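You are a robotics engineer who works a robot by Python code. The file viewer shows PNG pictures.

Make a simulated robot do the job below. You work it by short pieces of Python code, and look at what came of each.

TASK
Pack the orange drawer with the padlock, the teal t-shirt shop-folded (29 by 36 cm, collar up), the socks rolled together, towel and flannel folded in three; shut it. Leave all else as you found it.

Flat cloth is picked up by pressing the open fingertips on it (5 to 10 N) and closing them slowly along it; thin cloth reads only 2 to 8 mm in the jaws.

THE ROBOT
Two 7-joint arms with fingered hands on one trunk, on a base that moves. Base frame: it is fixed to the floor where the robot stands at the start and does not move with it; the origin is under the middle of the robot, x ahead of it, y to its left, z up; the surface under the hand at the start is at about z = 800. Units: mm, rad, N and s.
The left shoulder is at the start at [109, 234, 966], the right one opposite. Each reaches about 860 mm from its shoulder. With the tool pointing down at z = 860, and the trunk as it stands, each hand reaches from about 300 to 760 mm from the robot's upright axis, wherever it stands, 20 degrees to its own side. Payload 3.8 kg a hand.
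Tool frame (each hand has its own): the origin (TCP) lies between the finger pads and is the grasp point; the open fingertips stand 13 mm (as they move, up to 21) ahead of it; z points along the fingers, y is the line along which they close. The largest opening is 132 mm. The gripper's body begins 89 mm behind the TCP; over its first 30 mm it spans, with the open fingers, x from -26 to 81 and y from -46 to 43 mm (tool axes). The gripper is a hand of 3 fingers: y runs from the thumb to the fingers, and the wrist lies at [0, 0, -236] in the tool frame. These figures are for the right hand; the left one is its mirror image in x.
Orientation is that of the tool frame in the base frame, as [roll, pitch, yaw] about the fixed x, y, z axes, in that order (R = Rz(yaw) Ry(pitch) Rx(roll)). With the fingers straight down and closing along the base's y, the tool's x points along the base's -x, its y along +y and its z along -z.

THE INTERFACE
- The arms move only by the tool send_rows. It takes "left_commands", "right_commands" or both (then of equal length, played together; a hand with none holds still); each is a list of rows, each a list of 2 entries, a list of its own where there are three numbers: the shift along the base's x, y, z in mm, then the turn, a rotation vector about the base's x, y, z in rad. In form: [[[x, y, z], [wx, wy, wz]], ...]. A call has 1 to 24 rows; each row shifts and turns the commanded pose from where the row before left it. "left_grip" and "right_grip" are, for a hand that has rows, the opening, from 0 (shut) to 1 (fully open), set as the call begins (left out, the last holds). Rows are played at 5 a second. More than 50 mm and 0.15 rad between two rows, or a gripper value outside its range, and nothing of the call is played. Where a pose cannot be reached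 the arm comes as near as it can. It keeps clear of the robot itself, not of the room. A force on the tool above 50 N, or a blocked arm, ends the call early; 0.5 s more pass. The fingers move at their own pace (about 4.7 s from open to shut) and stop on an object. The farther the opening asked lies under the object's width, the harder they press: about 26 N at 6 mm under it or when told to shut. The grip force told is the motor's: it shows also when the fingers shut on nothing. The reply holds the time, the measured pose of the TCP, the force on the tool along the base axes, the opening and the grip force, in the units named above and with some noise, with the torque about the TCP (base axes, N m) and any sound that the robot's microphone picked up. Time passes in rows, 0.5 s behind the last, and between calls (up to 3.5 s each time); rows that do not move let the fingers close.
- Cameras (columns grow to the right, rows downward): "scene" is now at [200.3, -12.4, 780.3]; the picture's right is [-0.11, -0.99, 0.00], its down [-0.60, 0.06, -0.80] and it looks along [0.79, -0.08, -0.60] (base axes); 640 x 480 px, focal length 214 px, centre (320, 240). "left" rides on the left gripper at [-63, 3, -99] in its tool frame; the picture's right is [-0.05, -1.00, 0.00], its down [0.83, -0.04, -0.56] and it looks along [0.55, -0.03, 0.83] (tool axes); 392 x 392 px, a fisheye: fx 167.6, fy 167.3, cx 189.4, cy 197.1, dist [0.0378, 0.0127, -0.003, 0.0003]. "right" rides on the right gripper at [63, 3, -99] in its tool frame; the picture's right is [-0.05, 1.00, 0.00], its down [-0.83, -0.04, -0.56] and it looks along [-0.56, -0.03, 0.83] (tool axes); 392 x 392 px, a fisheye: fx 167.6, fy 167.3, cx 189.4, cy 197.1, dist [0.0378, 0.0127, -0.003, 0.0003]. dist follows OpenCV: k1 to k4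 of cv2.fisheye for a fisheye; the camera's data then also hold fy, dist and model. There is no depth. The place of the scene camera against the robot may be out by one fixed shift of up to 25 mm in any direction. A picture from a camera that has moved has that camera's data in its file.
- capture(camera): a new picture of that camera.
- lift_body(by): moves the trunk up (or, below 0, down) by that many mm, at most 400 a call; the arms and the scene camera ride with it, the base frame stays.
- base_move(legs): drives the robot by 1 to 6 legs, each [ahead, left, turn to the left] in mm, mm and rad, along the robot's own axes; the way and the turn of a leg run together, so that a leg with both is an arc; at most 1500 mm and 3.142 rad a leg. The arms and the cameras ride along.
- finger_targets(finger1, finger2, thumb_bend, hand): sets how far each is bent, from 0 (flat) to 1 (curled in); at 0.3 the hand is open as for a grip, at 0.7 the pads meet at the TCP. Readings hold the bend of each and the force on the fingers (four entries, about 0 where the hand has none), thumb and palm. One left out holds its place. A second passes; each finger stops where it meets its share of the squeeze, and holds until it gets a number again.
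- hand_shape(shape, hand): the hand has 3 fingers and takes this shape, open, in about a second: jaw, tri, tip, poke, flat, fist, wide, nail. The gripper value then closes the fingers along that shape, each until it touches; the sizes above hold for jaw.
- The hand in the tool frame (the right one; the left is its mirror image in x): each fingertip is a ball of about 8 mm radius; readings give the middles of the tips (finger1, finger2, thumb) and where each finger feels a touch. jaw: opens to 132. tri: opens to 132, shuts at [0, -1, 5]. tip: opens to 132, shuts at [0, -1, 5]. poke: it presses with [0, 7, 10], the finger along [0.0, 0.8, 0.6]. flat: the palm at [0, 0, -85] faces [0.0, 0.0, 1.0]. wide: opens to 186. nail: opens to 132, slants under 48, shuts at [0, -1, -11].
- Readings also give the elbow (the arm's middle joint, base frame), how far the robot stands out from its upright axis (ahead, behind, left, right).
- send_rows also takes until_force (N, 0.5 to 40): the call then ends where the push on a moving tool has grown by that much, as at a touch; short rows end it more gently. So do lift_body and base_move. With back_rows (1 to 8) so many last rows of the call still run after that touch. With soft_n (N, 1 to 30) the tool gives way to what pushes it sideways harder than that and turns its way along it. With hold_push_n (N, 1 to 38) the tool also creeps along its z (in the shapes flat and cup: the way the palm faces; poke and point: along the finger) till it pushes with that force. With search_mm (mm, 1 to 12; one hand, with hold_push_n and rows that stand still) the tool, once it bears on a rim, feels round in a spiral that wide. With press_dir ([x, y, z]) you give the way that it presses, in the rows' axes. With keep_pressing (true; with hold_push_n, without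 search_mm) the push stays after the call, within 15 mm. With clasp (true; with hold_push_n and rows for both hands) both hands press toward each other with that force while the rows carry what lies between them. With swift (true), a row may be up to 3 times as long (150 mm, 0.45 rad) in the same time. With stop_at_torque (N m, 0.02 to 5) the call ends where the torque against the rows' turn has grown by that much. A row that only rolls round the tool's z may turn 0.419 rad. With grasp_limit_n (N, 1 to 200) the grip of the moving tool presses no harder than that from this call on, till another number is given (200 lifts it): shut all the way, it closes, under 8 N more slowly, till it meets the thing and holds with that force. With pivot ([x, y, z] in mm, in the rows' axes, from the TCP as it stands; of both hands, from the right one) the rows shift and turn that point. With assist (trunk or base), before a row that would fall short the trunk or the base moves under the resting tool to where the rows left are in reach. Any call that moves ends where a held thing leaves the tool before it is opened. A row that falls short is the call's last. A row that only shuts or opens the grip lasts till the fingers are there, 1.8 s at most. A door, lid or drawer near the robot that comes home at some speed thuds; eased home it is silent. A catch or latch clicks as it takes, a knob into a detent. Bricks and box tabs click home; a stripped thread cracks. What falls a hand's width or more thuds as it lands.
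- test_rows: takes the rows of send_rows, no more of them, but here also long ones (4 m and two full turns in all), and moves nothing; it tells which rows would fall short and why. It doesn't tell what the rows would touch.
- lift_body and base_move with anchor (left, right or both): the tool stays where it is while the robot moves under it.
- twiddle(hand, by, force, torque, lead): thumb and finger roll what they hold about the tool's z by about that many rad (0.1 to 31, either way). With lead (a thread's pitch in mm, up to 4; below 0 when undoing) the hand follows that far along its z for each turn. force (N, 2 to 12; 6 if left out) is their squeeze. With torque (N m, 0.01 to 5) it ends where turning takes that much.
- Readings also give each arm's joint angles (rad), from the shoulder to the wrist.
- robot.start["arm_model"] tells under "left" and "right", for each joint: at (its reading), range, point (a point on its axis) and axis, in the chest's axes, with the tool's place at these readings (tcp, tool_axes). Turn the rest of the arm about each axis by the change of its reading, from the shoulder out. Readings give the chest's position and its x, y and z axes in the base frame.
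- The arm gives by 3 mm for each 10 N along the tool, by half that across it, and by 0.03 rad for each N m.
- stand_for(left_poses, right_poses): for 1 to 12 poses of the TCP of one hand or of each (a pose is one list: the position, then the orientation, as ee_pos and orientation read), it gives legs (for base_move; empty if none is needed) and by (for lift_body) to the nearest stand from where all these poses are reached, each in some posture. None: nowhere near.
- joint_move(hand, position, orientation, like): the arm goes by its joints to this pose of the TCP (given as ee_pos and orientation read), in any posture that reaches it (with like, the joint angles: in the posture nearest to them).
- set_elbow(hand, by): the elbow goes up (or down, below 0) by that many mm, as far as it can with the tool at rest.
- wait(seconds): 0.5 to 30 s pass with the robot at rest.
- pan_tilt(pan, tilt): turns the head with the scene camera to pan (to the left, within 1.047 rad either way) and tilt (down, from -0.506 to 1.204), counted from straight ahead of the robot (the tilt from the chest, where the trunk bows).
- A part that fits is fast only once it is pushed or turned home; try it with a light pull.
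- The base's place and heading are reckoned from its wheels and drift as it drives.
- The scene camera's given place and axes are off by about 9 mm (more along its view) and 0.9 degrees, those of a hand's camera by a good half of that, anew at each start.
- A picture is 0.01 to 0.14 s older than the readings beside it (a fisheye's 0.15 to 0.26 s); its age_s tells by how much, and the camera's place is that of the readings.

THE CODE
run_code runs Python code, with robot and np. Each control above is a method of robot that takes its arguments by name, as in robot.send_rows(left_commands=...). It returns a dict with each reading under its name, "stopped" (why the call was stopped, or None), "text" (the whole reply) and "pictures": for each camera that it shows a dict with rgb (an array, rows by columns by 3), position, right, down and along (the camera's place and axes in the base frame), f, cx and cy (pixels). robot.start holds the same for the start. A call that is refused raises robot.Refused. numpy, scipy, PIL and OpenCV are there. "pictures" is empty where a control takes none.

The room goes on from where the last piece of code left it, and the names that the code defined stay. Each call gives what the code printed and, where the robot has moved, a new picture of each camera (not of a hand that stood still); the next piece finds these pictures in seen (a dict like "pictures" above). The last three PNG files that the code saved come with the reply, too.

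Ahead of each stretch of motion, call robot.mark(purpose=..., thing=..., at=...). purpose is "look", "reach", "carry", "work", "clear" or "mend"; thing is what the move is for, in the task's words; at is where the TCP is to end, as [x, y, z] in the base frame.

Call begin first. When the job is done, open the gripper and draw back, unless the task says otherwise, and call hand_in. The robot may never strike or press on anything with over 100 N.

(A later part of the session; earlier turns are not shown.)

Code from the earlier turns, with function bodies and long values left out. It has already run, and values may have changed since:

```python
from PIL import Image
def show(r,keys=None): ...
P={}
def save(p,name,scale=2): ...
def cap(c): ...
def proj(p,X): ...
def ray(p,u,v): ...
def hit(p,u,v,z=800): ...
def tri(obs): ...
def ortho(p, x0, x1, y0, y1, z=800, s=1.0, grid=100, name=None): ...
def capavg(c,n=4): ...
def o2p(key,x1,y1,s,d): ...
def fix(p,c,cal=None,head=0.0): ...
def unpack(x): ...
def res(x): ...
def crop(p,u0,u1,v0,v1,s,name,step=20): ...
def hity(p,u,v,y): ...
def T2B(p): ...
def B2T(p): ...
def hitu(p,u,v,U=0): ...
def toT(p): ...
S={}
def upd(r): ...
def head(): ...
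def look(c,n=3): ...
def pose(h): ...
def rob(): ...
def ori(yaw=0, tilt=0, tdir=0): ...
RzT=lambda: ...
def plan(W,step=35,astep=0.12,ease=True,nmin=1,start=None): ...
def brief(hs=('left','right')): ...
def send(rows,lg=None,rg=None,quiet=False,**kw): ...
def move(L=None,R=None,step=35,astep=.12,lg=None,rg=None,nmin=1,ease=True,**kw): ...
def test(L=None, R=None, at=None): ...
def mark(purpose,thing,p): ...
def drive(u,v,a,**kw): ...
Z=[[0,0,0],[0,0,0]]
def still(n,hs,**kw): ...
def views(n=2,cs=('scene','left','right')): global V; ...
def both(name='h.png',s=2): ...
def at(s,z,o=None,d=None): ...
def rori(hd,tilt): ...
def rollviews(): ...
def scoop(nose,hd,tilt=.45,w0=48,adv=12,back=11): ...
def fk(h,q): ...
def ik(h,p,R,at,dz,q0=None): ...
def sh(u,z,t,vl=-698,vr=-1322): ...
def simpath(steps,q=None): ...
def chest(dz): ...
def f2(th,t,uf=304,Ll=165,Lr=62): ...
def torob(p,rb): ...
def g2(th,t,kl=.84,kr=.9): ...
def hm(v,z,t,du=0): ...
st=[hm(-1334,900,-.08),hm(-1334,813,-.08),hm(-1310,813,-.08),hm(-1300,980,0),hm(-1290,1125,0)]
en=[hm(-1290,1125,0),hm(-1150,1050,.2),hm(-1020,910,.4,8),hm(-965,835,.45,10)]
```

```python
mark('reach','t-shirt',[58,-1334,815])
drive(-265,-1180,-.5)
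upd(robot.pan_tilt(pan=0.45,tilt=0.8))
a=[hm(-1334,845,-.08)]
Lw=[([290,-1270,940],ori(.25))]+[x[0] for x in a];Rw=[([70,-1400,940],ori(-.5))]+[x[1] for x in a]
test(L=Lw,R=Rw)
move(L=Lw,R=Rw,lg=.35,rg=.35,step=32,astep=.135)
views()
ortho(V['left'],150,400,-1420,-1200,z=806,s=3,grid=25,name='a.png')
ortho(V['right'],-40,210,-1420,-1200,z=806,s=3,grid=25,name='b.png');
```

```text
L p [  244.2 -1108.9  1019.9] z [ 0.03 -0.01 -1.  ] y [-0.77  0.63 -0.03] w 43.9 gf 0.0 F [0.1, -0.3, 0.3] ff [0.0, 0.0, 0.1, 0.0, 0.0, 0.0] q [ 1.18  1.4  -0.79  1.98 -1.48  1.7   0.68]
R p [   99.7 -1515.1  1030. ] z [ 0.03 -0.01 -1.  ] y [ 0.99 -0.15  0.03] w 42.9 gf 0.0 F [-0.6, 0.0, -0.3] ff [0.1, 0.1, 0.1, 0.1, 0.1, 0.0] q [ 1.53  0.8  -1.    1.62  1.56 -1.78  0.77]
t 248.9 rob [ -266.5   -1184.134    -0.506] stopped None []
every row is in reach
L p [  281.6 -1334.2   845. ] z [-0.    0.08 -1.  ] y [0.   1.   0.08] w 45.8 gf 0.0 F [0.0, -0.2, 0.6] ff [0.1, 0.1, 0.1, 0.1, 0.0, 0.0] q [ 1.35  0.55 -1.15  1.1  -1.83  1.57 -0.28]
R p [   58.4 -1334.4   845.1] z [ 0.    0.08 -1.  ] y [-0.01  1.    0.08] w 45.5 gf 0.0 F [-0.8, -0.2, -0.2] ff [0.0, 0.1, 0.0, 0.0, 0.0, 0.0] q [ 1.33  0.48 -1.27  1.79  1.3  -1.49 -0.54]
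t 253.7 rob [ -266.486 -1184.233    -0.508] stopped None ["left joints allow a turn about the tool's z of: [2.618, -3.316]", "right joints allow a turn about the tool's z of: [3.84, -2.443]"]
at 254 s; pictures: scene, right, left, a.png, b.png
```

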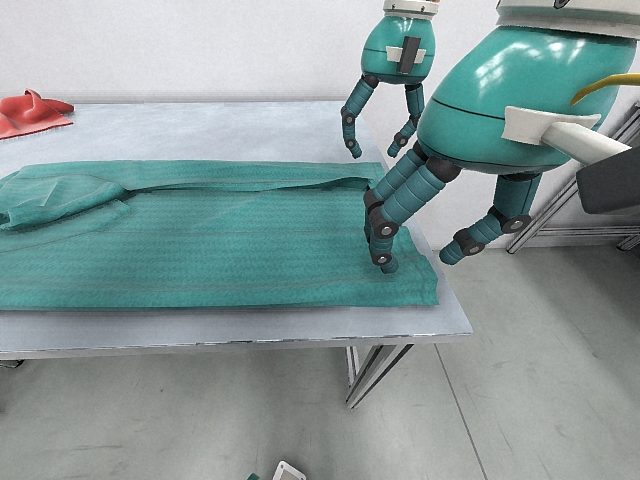

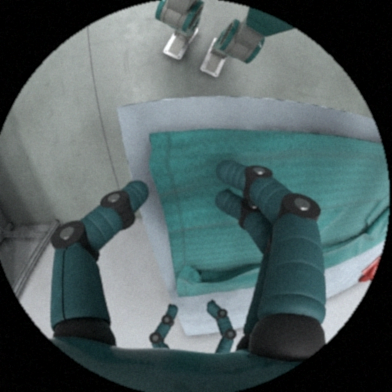

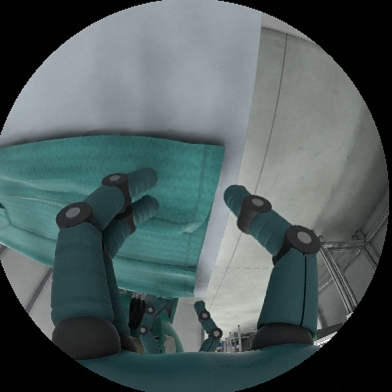

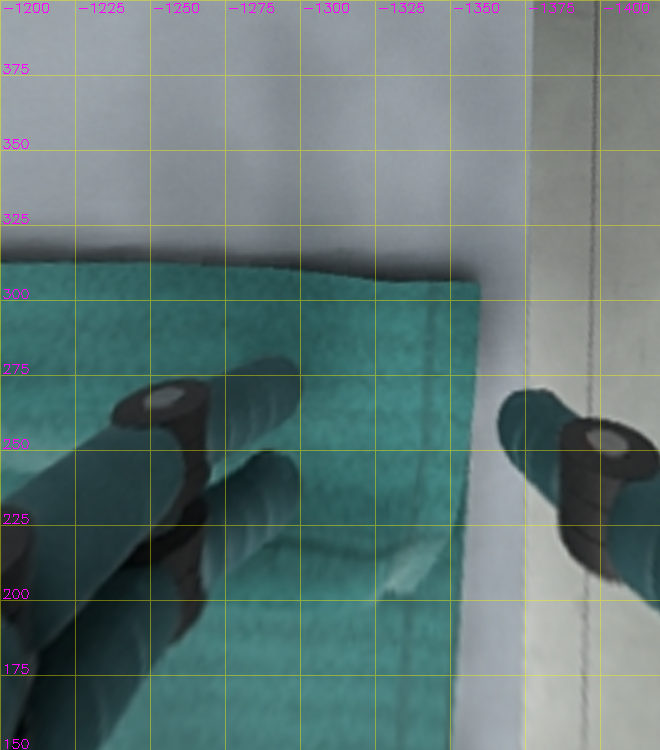

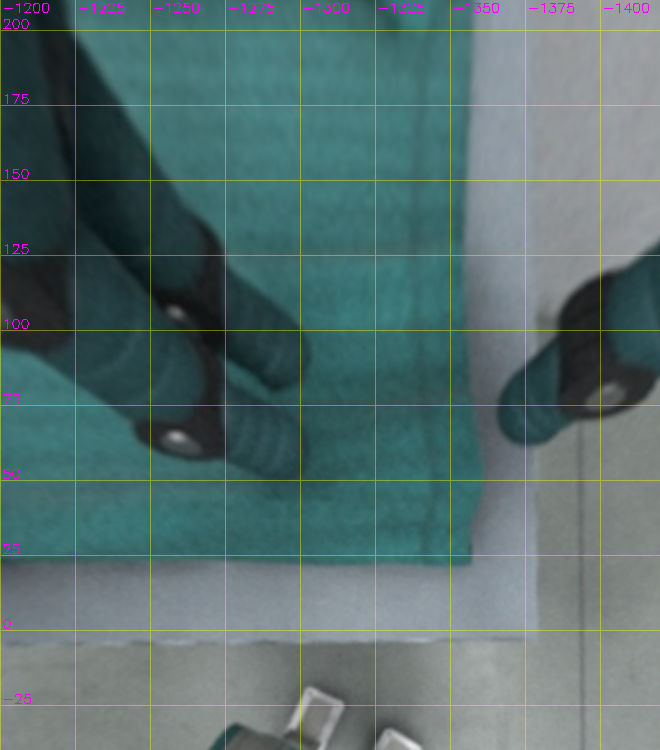

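```python
move(L=[[278,-1338,822]],R=[[54,-1338,823]],step=10,quiet=True)
still(7,['left','right'],hold_push_n=7)
print(S['left_fingertips'],S['right_fingertips'])
def shutrows(d,n,extra=2):
    v=(RzT().apply(np.array(d,float))/n).tolist();return [[v,[0,0,0]]]*n+[Z]*extra
send({'left':shutrows([0,22,0],8),'right':shutrows([0,22,0],8)},lg=0,rg=0,hold_push_n=7)
print(S['left_fingertips'],S['right_fingertips'])
views();both()
```

```text
L p [  278.5 -1337.6   811.8] z [ 0.    0.08 -1.  ] y [0.   1.   0.08] w 45.2 gf 0.0 F [0.2, 0.3, 9.6] ff [0.0, 0.0, 0.1, 0.1, 6.4, 0.1] q [ 1.31  0.51 -1.17  1.04 -1.86  1.5  -0.29]
R p [   54.  -1336.6   814.6] z [ 0.    0.07 -1.  ] y [-0.    1.    0.07] w 46.5 gf 0.1 F [-0.7, -1.2, 8.8] ff [0.0, 0.0, 0.0, 0.0, 7.9, 0.0] q [ 1.28  0.47 -1.32  1.76  1.24 -1.45 -0.55]
t 256.7 rob [ -266.486 -1184.233    -0.508] stopped None ["left joints allow a turn about the tool's z of: [2.618, -3.665]", "right joints allow a turn about the tool's z of: [3.84, -2.443]"]
[[-12.0, 31.1, 4.2], [11.9, 30.8, 6.1], [-0.2, -31.4, 4.3]] [[11.5, 31.0, 5.1], [-11.8, 30.4, 5.3], [0.0, -31.6, 3.7]]
L p [  278.7 -1314.7   813.1] z [-0.    0.08 -1.  ] y [0.   1.   0.08] w 0.0 gf 26.0 F [-0.4, 0.6, 8.1] ff [0.0, 0.0, 0.1, 0.1, 0.0, 0.0] q [ 1.29  0.58 -1.17  1.14 -1.85  1.51 -0.27]
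R p [   53.9 -1312.9   815. ] z [ 0.    0.08 -1.  ] y [-0.01  1.    0.08] w 0.0 gf 26.0 F [0.2, 0.7, 8.3] ff [0.1, 0.1, 0.0, 0.0, 0.0, 0.1] q [ 1.29  0.42 -1.32  1.75  1.23 -1.45 -0.52]
t 259.2 rob [ -266.486 -1184.233    -0.508] stopped None ["left joints allow a turn about the tool's z of: [2.618, -3.665]", "right joints allow a turn about the tool's z of: [3.84, -2.443]"]
[[-11.9, 5.3, 5.6], [12.3, 6.7, 4.8], [-0.5, -11.4, 5.1]] [[11.6, 5.7, 6.3], [-12.0, 5.5, 5.3], [0.0, -12.4, 4.3]]
at 260 s; pictures: scene, right, left, h.png
```

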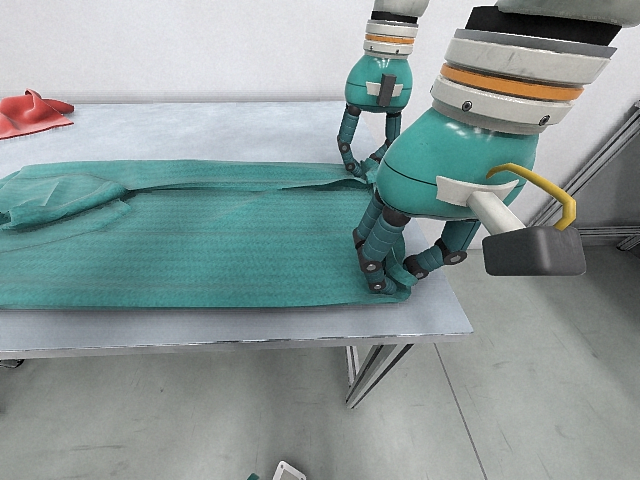

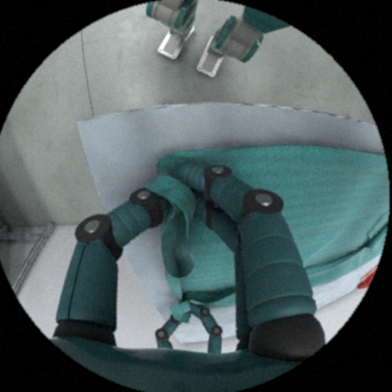

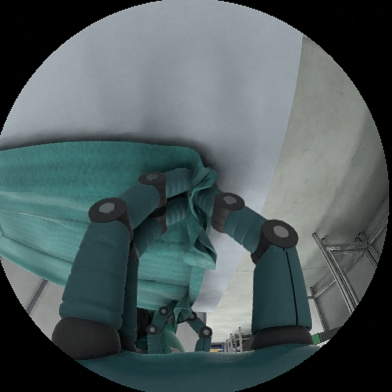

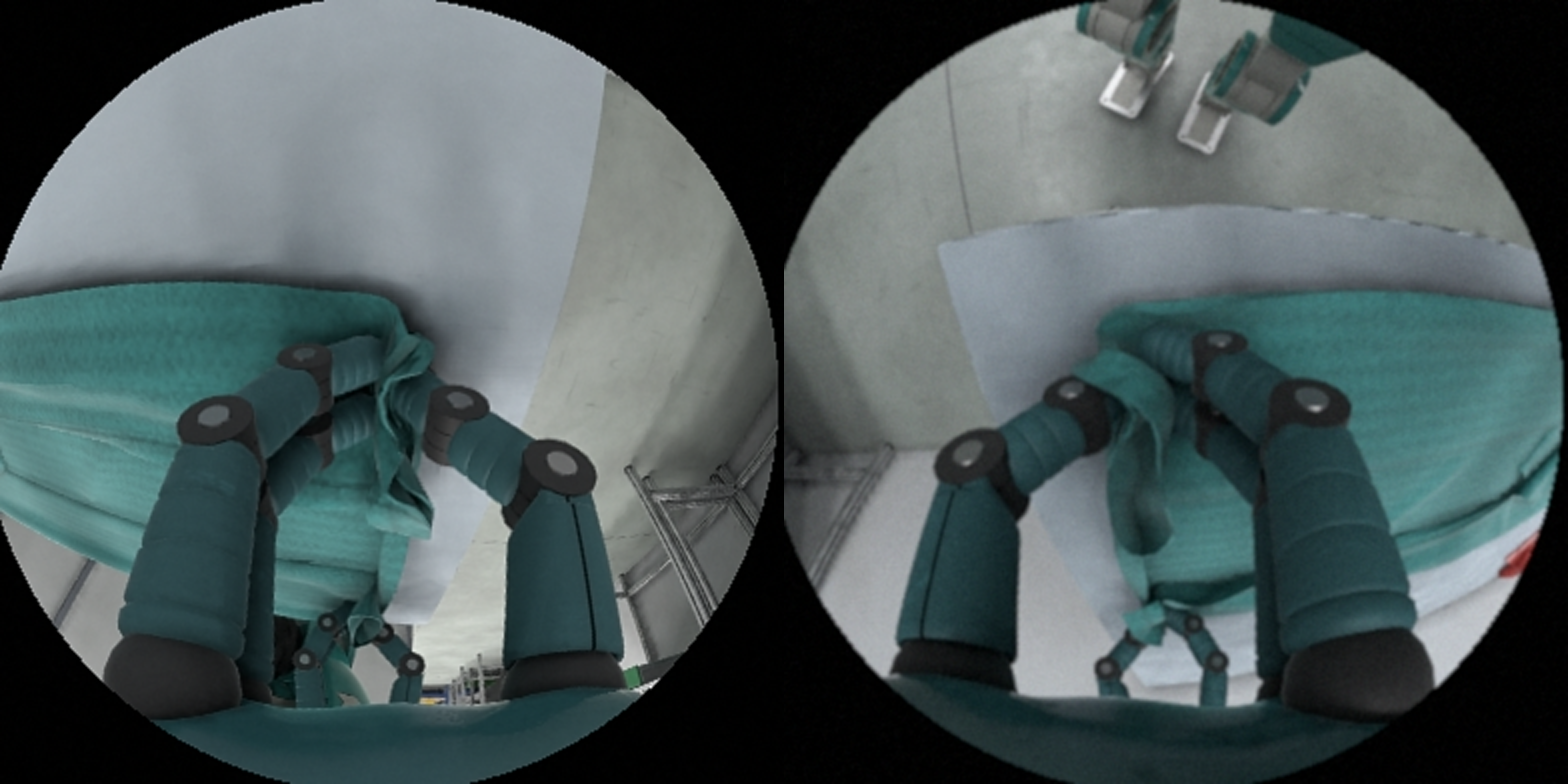

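```python
def hm(v,z,t,du=0): return ([279+du,v,z],ori(0,t,-np.pi/2)),([53+du,v,z],ori(0,t,-np.pi/2))
mark('work','t-shirt',[63,-970,835])
a=[hm(-1308,900,-.03)]
move(L=[x[0] for x in a],R=[x[1] for x in a],step=14)
views();both()
```

```text
L p [  279.2 -1307.9   897.2] z [ 0.    0.03 -1.  ] y [0.   1.   0.03] w 0.8 gf 26.0 F [-0.1, 0.0, -0.1] ff [0.0, 0.0, 0.0, 0.0, 0.1, 0.1] q [ 1.36  0.72 -1.1   1.33 -1.77  1.61 -0.21]
R p [   53.2 -1309.2   896.3] z [-0.    0.02 -1.  ] y [0.   1.   0.02] w 0.0 gf 26.0 F [0.1, 0.2, -0.4] ff [0.0, 0.0, 0.1, 0.0, 0.1, 0.1] q [ 1.43  0.42 -1.23  1.83  1.36 -1.62 -0.42]
t 262.3 rob [ -266.486 -1184.233    -0.508] stopped None ["left joints allow a turn about the tool's z of: [2.793, -3.316]", "right joints allow a turn about the tool's z of: [3.491, -2.618]"]
at 263 s; pictures: scene, right, left, h.png
```

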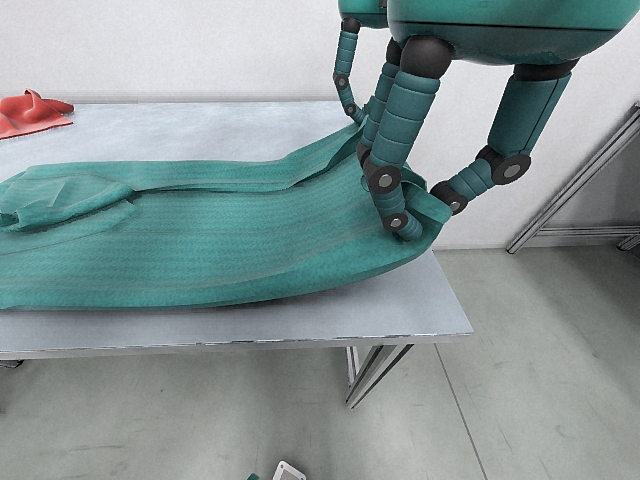

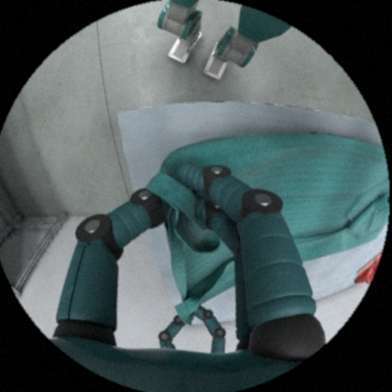

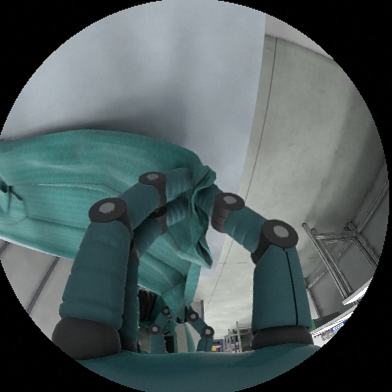

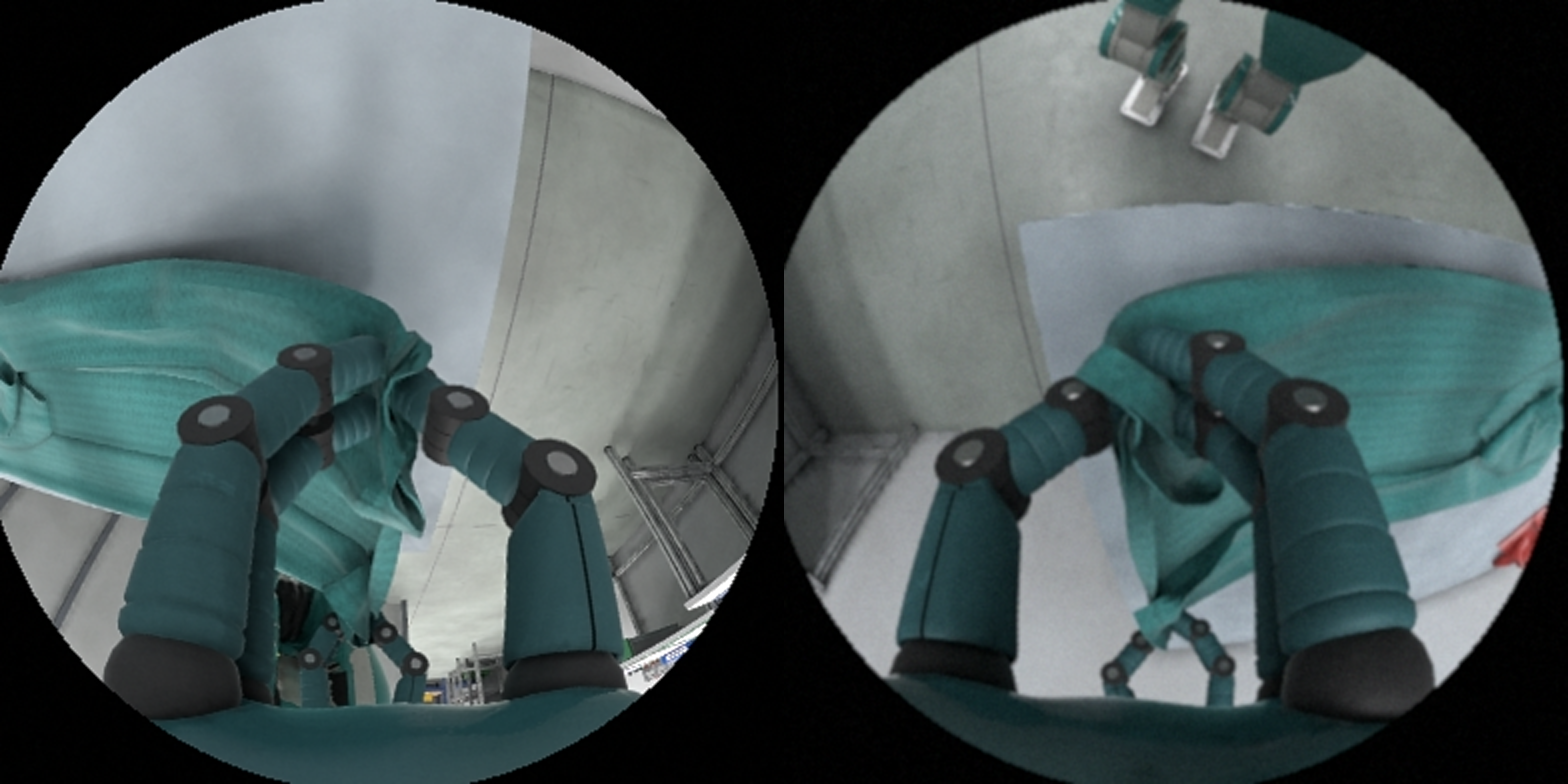

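```python
a=[hm(-1300,1010,.0),hm(-1280,1100,.05,3),hm(-1200,1085,.15,5),hm(-1130,1030,.25,7)]
test(L=[x[0] for x in a],R=[x[1] for x in a])
move(L=[x[0] for x in a],R=[x[1] for x in a],step=18)
views();both()
ortho(V['scene'],-50,450,-1420,-600,z=803,s=1.5,grid=50,name='a.png');
```

```text
every row is in reach
L p [  286.  -1130.7  1029.3] z [-0.   -0.25 -0.97] y [-0.    0.97 -0.25] w 0.8 gf 26.4 F [-0.2, -0.4, 0.1] ff [0.0, 0.1, 0.0, 0.1, 0.0, 0.0] q [ 1.23  1.48 -0.89  1.82 -1.34  1.44 -0.4 ]
R p [   59.5 -1130.   1029.9] z [-0.   -0.25 -0.97] y [ 0.    0.97 -0.25] w 0.0 gf 25.9 F [0.1, -0.1, -0.6] ff [0.0, 0.1, 0.0, 0.0, 0.0, 0.0] q [ 2.12 -0.11 -1.28  1.28  1.77 -1.73 -0.26]
t 267.8 rob [ -266.486 -1184.233    -0.508] stopped None ["left joints allow a turn about the tool's z of: [2.618, -3.316]", "right joints allow a turn about the tool's z of: [3.665, -2.618]"]
at 269 s; pictures: scene, right, left, h.png, a.png
```

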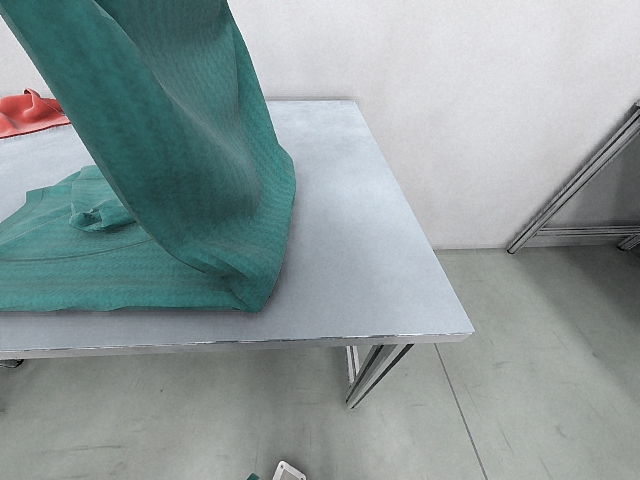

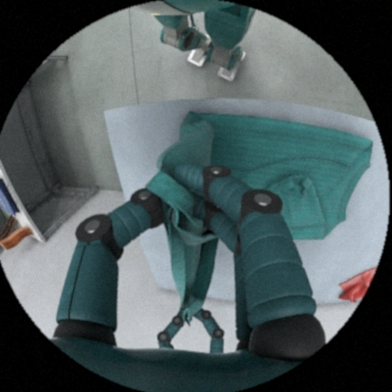

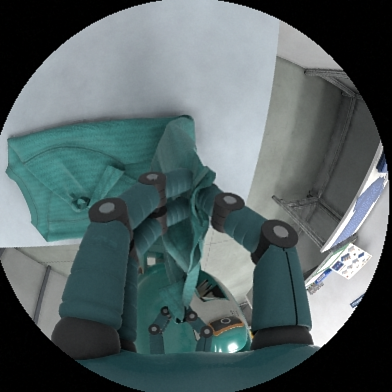

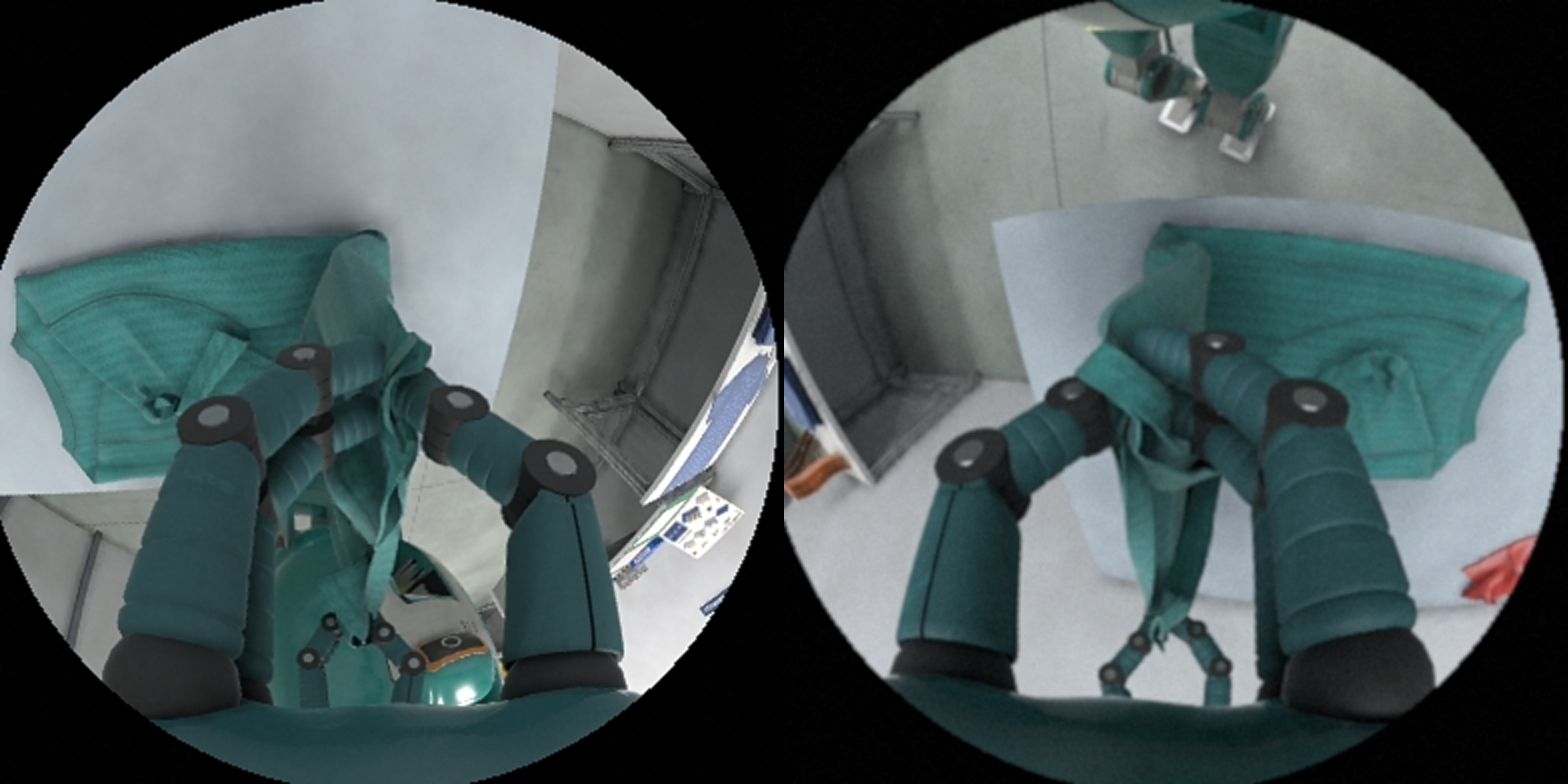

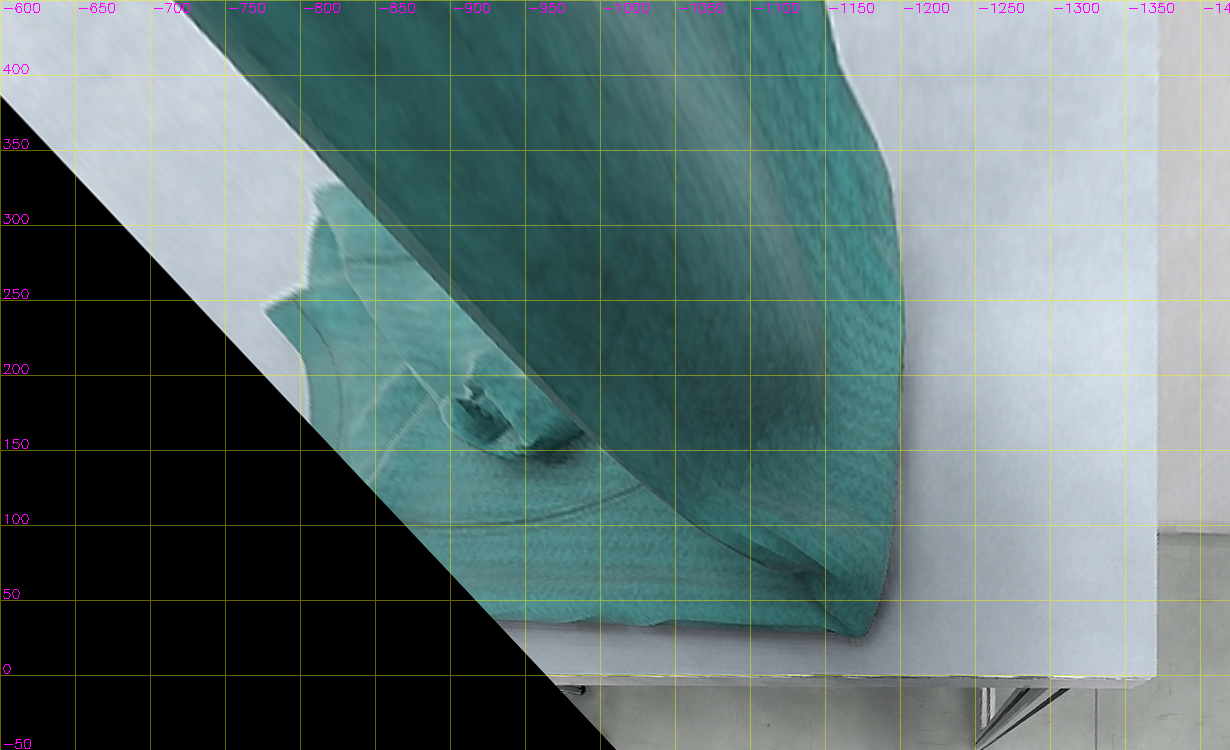

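```python
S2=[-262,-935,-.4]
a=[hm(-1130,1030,.25,7),hm(-1118,1108,.15,6),hm(-1000,1075,.2,7),hm(-900,985,.28,8),hm(-845,840,.35,9)]
test(L=[x[0] for x in a],R=[x[1] for x in a],at=S2)
```

```text
every row is in reach
at 269 s; pictures: scene
```

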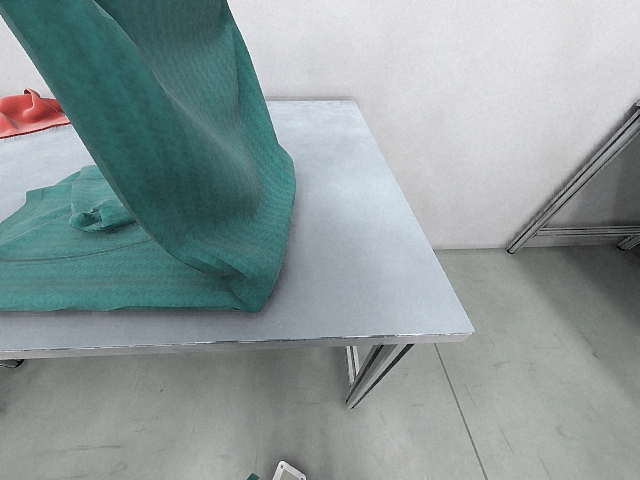

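```python
drive(*S2,anchor='both')
a=[hm(-1112,1105,.15,6)]
move(L=[x[0] for x in a],R=[x[1] for x in a],step=14)
def foldviews():
    views();both()
    ortho(V['scene'],-50,450,-1320,-600,z=803,s=1.5,grid=50,name='a.png')
    ims=[ortho(V[c],-30,400,-1300,-650,z=807,s=1.2,grid=50) for c in('left','right')]
    Image.fromarray(np.hstack(ims)).save('b.png')
foldviews()
```

```text
L p [  282.5 -1128.9  1028.5] z [ 0.   -0.25 -0.97] y [-0.    0.97 -0.25] w 0.8 gf 25.7 F [-0.2, -0.3, 0.1] ff [0.0, 0.0, 0.1, 0.1, 0.0, 0.1] q [ 1.62  0.6  -1.07  1.15 -1.57  1.51 -0.28]
R p [   56.7 -1128.4  1028.9] z [-0.   -0.25 -0.97] y [ 0.    0.97 -0.25] w 0.0 gf 26.1 F [-0.3, 0.2, -0.5] ff [0.0, 0.0, 0.0, 0.1, 0.0, 0.0] q [ 1.84  0.69 -1.33  1.93  1.7  -1.73 -0.36]
t 274.4 rob [-264.574 -933.337   -0.403] stopped None []
L p [  285.2 -1111.6  1105.5] z [ 0.   -0.15 -0.99] y [ 0.    0.99 -0.15] w 0.8 gf 26.3 F [-0.2, -0.4, 0.0] ff [0.0, 0.0, 0.1, 0.1, 0.0, 0.1] q [ 1.79  0.57 -1.07  1.   -1.52  1.7  -0.34]
R p [   58.8 -1110.9  1105.2] z [-0.   -0.15 -0.99] y [-0.    0.99 -0.15] w 0.0 gf 26.5 F [-0.1, 0.0, -0.8] ff [0.1, 0.0, 0.0, 0.1, 0.0, 0.0] q [ 1.97  0.74 -1.26  1.85  1.89 -1.73 -0.43]
t 276.8 rob [-264.574 -933.337   -0.403] stopped None ["left joints allow a turn about the tool's z of: [2.618, -3.316]", "right joints allow a turn about the tool's z of: [4.189, -2.618]"]
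at 277 s; pictures: scene, right, left, h.png, a.png, b.png
```

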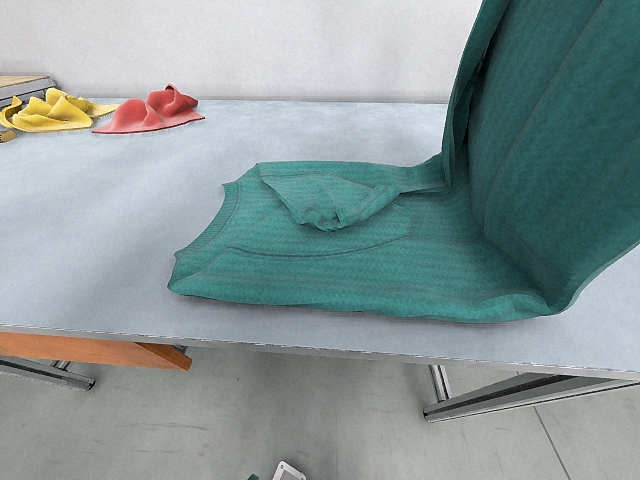

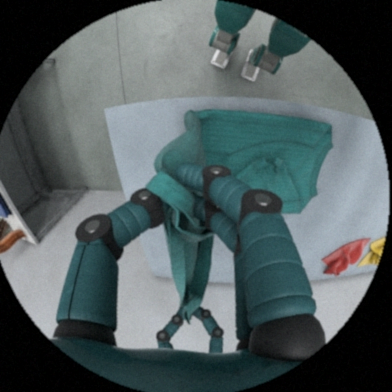

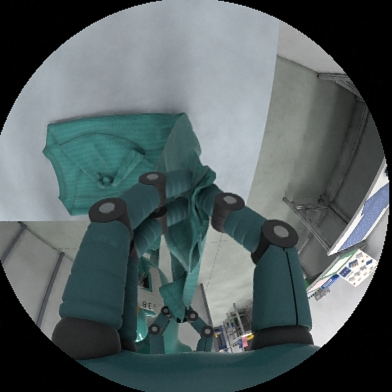

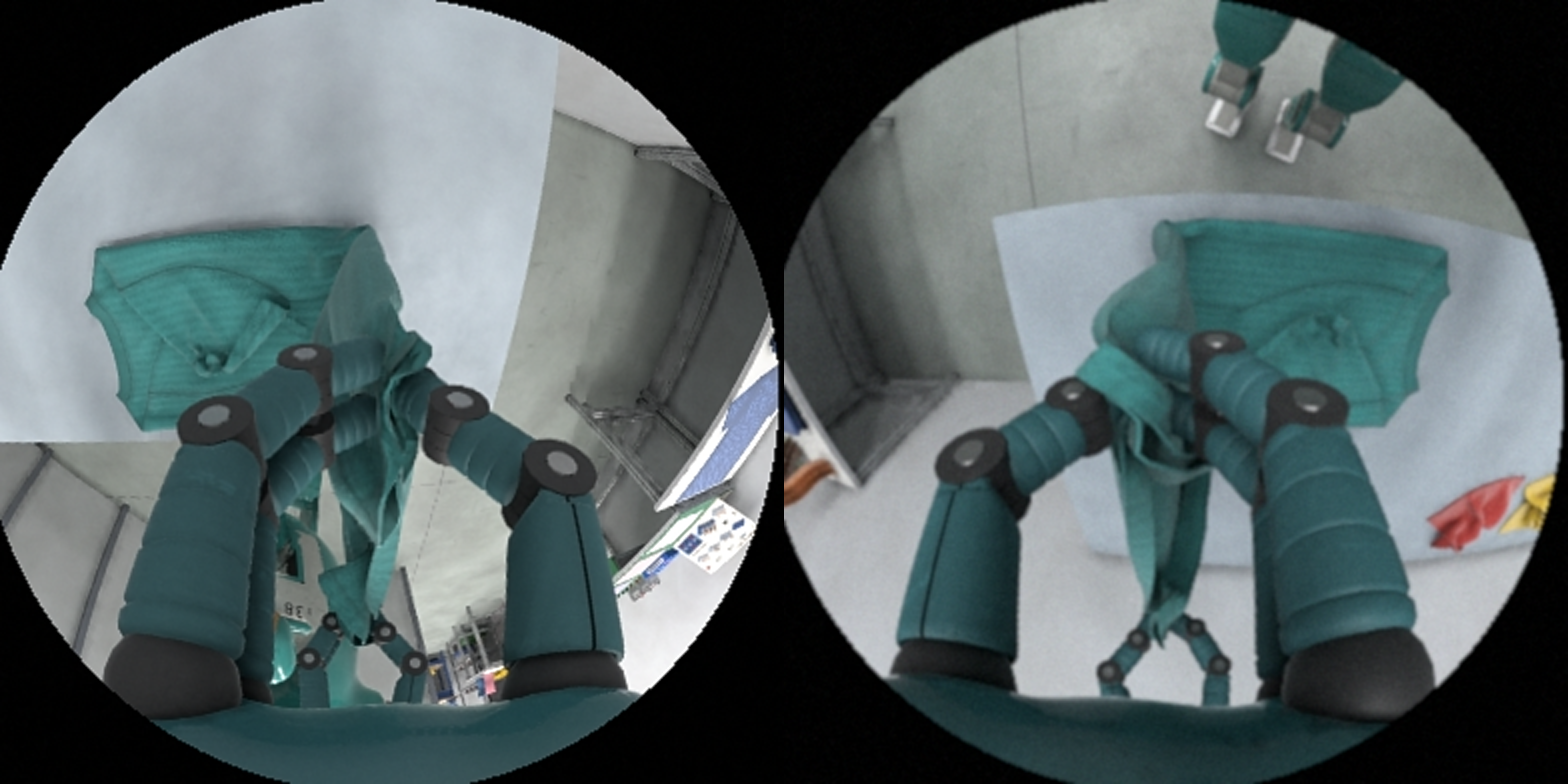

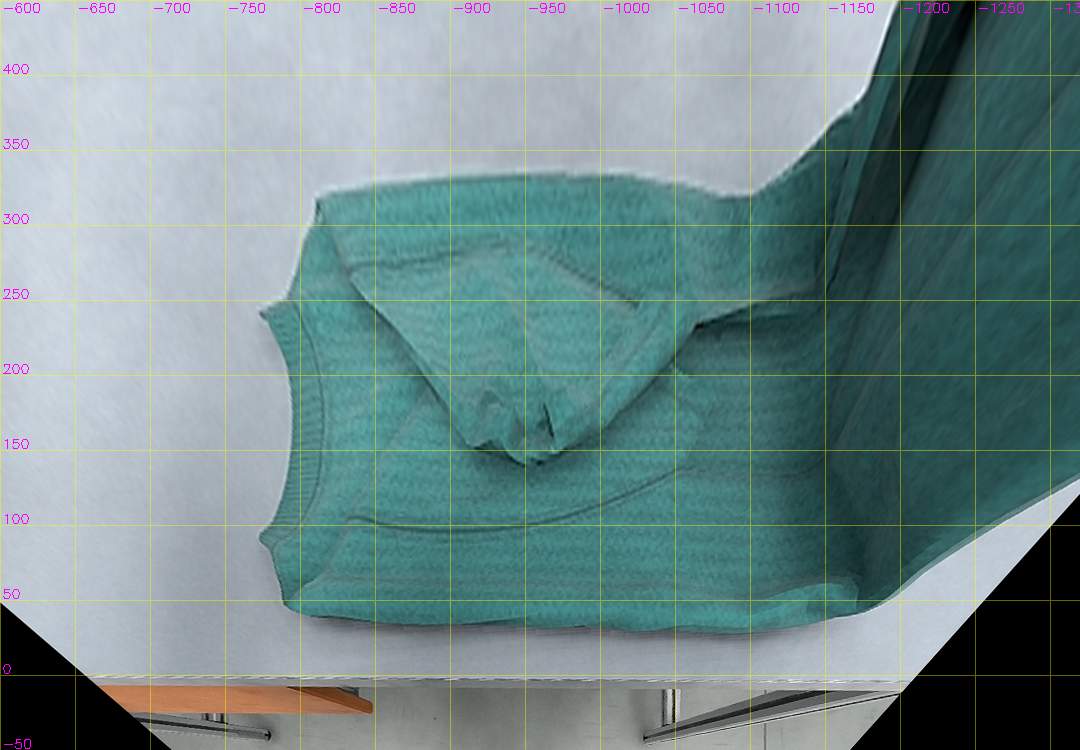

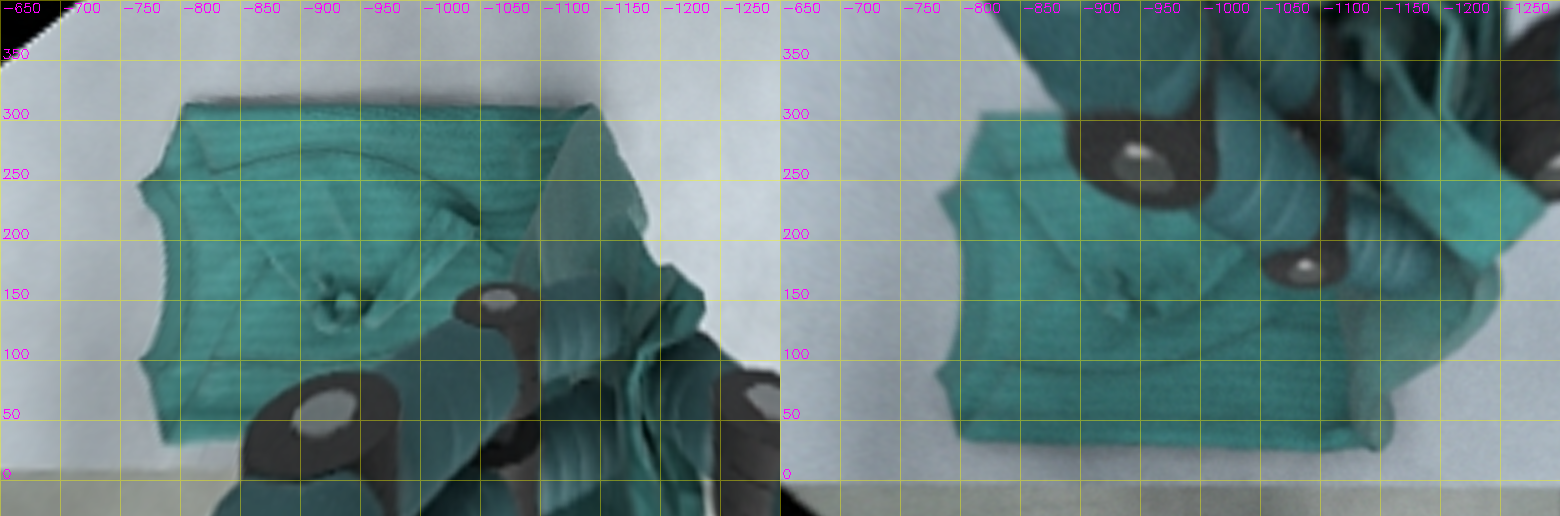

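```python
a=[hm(-1040,1103,.2,6),hm(-955,1058,.27,6),hm(-890,985,.32,6)]
move(L=[x[0] for x in a],R=[x[1] for x in a],step=15)
foldviews()
```

```text
L p [ 284.5 -889.9  984.5] z [-0.01 -0.32 -0.95] y [-0.    0.95 -0.32] w 0.8 gf 25.9 F [-0.3, -0.4, 0.2] ff [0.0, 0.0, 0.0, 0.0, 0.0, 0.0] q [ 1.19  1.27 -0.9   1.75 -1.44  1.36 -0.44]
R p [  58.9 -889.9  985.1] z [ 0.01 -0.32 -0.95] y [-0.    0.95 -0.32] w 0.0 gf 25.9 F [0.2, -0.1, -0.4] ff [0.1, 0.1, 0.0, 0.0, 0.0, 0.0] q [ 2.08 -0.05 -1.45  1.38  1.8  -1.65 -0.17]
t 281.9 rob [-264.574 -933.337   -0.403] stopped None ["left joints allow a turn about the tool's z of: [2.443, -3.491]", "right joints allow a turn about the tool's z of: [3.665, -2.793]"]
at 282 s; pictures: scene, right, left, h.png, a.png, b.png
```

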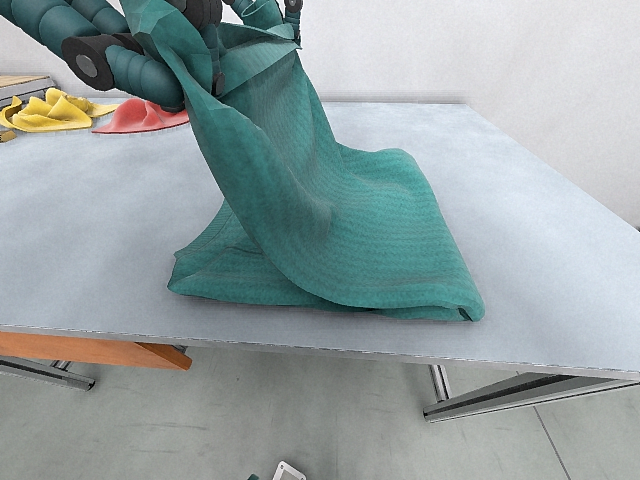

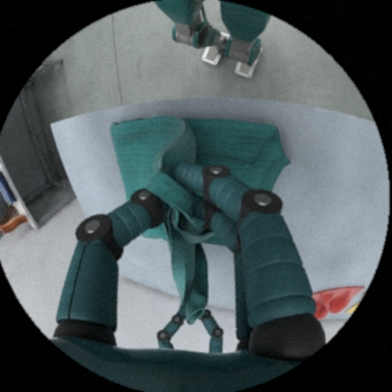

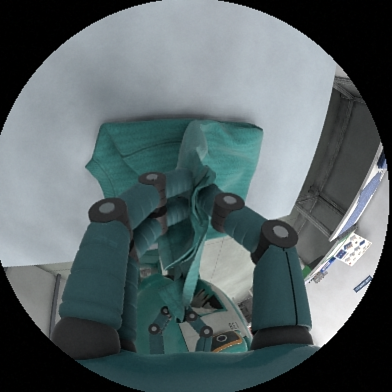

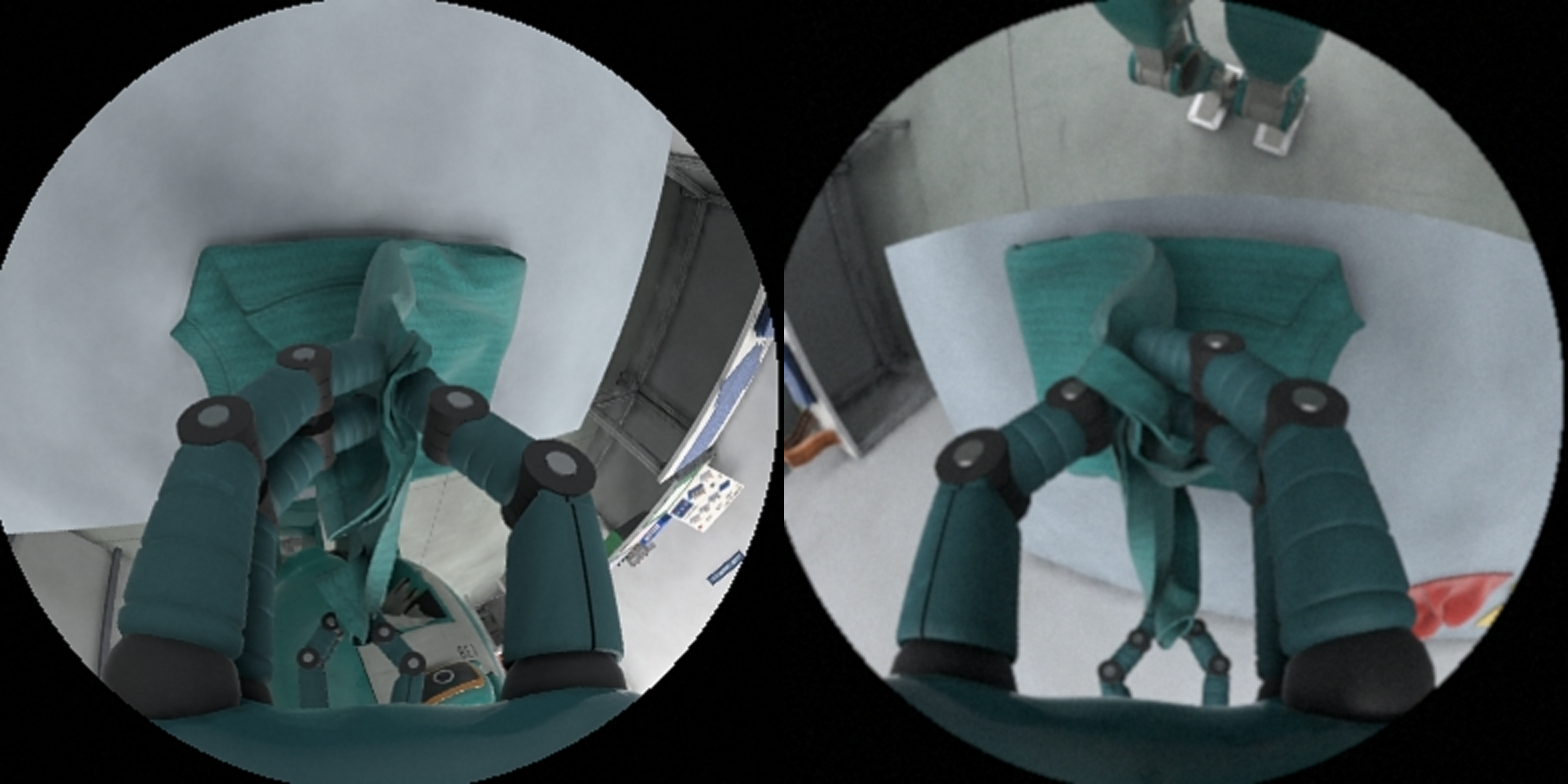

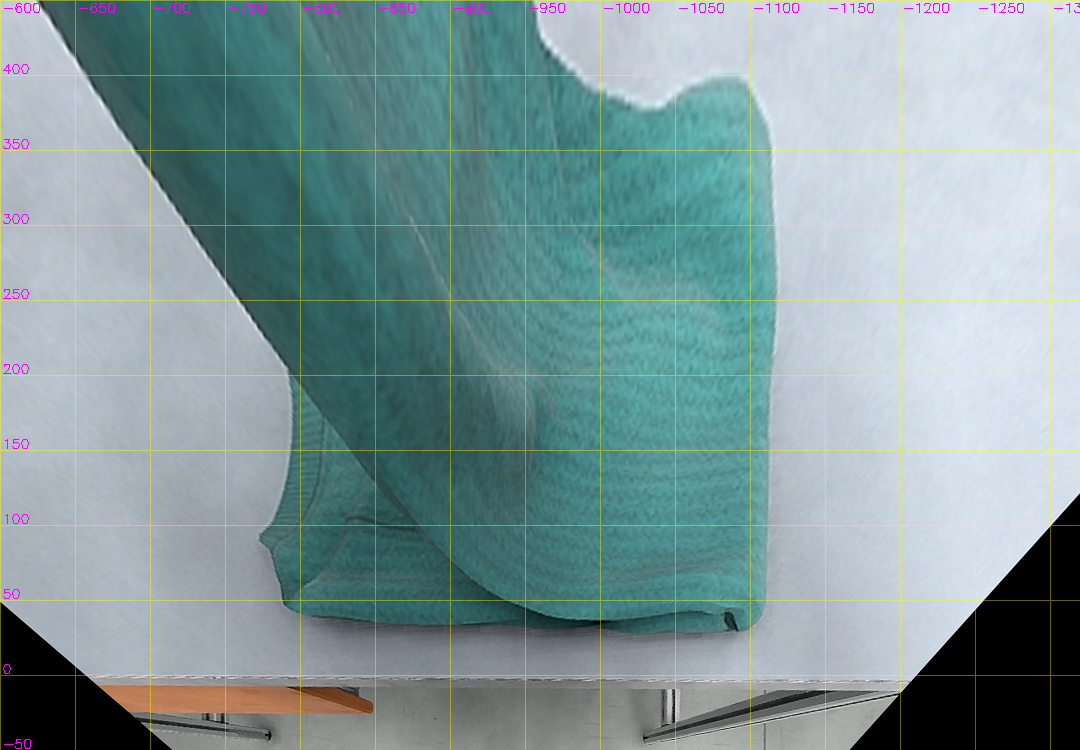

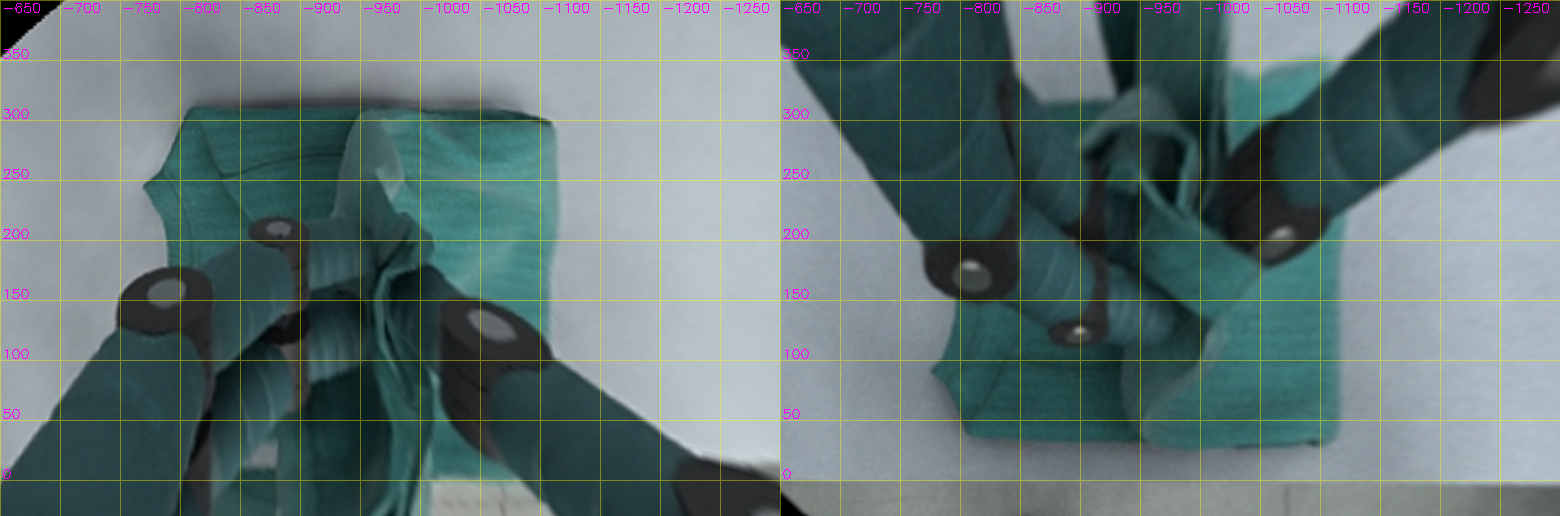

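```python
a=[hm(-850,930,.36,6),hm(-820,872,.4,6),hm(-812,848,.42,6)]
test(L=[x[0] for x in a],R=[x[1] for x in a])
```

```text
right hand would fall short: row 2, 3 (row 2: joint 2 at its end (1 is at the shoulder); short by 21.0 mm and 0.017 rad; no clear posture reaches the last pose from here; it does with the base 71.0 mm ahead and 71.0 to the left; it does with the tool turned by [0.262, -0.035, 0.0] rad about the base axes; with assist the robot looks for a place from which the rows are in reach)
at 282 s; pictures: scene
```

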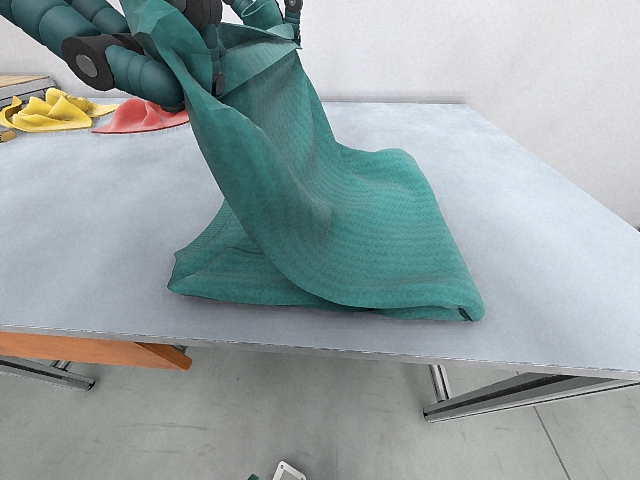

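```python
mark('mend','t-shirt',[63,-1130,1092])
a=[hm(-990,1065,.22,6),hm(-1085,1108,.12,6),hm(-1135,1092,.08,6)]
move(L=[x[0] for x in a],R=[x[1] for x in a],step=20)
foldviews()
```

```text
L p [  284.8 -1135.3  1092.3] z [ 0.01 -0.08 -1.  ] y [ 0.    1.   -0.08] w 0.8 gf 25.7 F [-0.3, 0.0, 0.0] ff [0.0, 0.0, 0.1, 0.0, 0.1, 0.0] q [ 1.84  0.43 -1.11  0.79 -1.56  1.73 -0.41]
R p [   59.1 -1134.8  1092.4] z [-0.01 -0.08 -1.  ] y [ 0.    1.   -0.08] w 0.0 gf 26.1 F [-0.3, 0.3, -0.6] ff [0.0, 0.0, 0.0, 0.0, 0.0, 0.0] q [ 1.89  0.82 -1.25  1.88  1.88 -1.69 -0.49]
t 285.9 rob [-264.588 -933.238   -0.403] stopped None ["left joints allow a turn about the tool's z of: [2.443, -3.316]", "right joints allow a turn about the tool's z of: [4.189, -2.443]"]
at 287 s; pictures: scene, right, left, h.png, a.png, b.png
```

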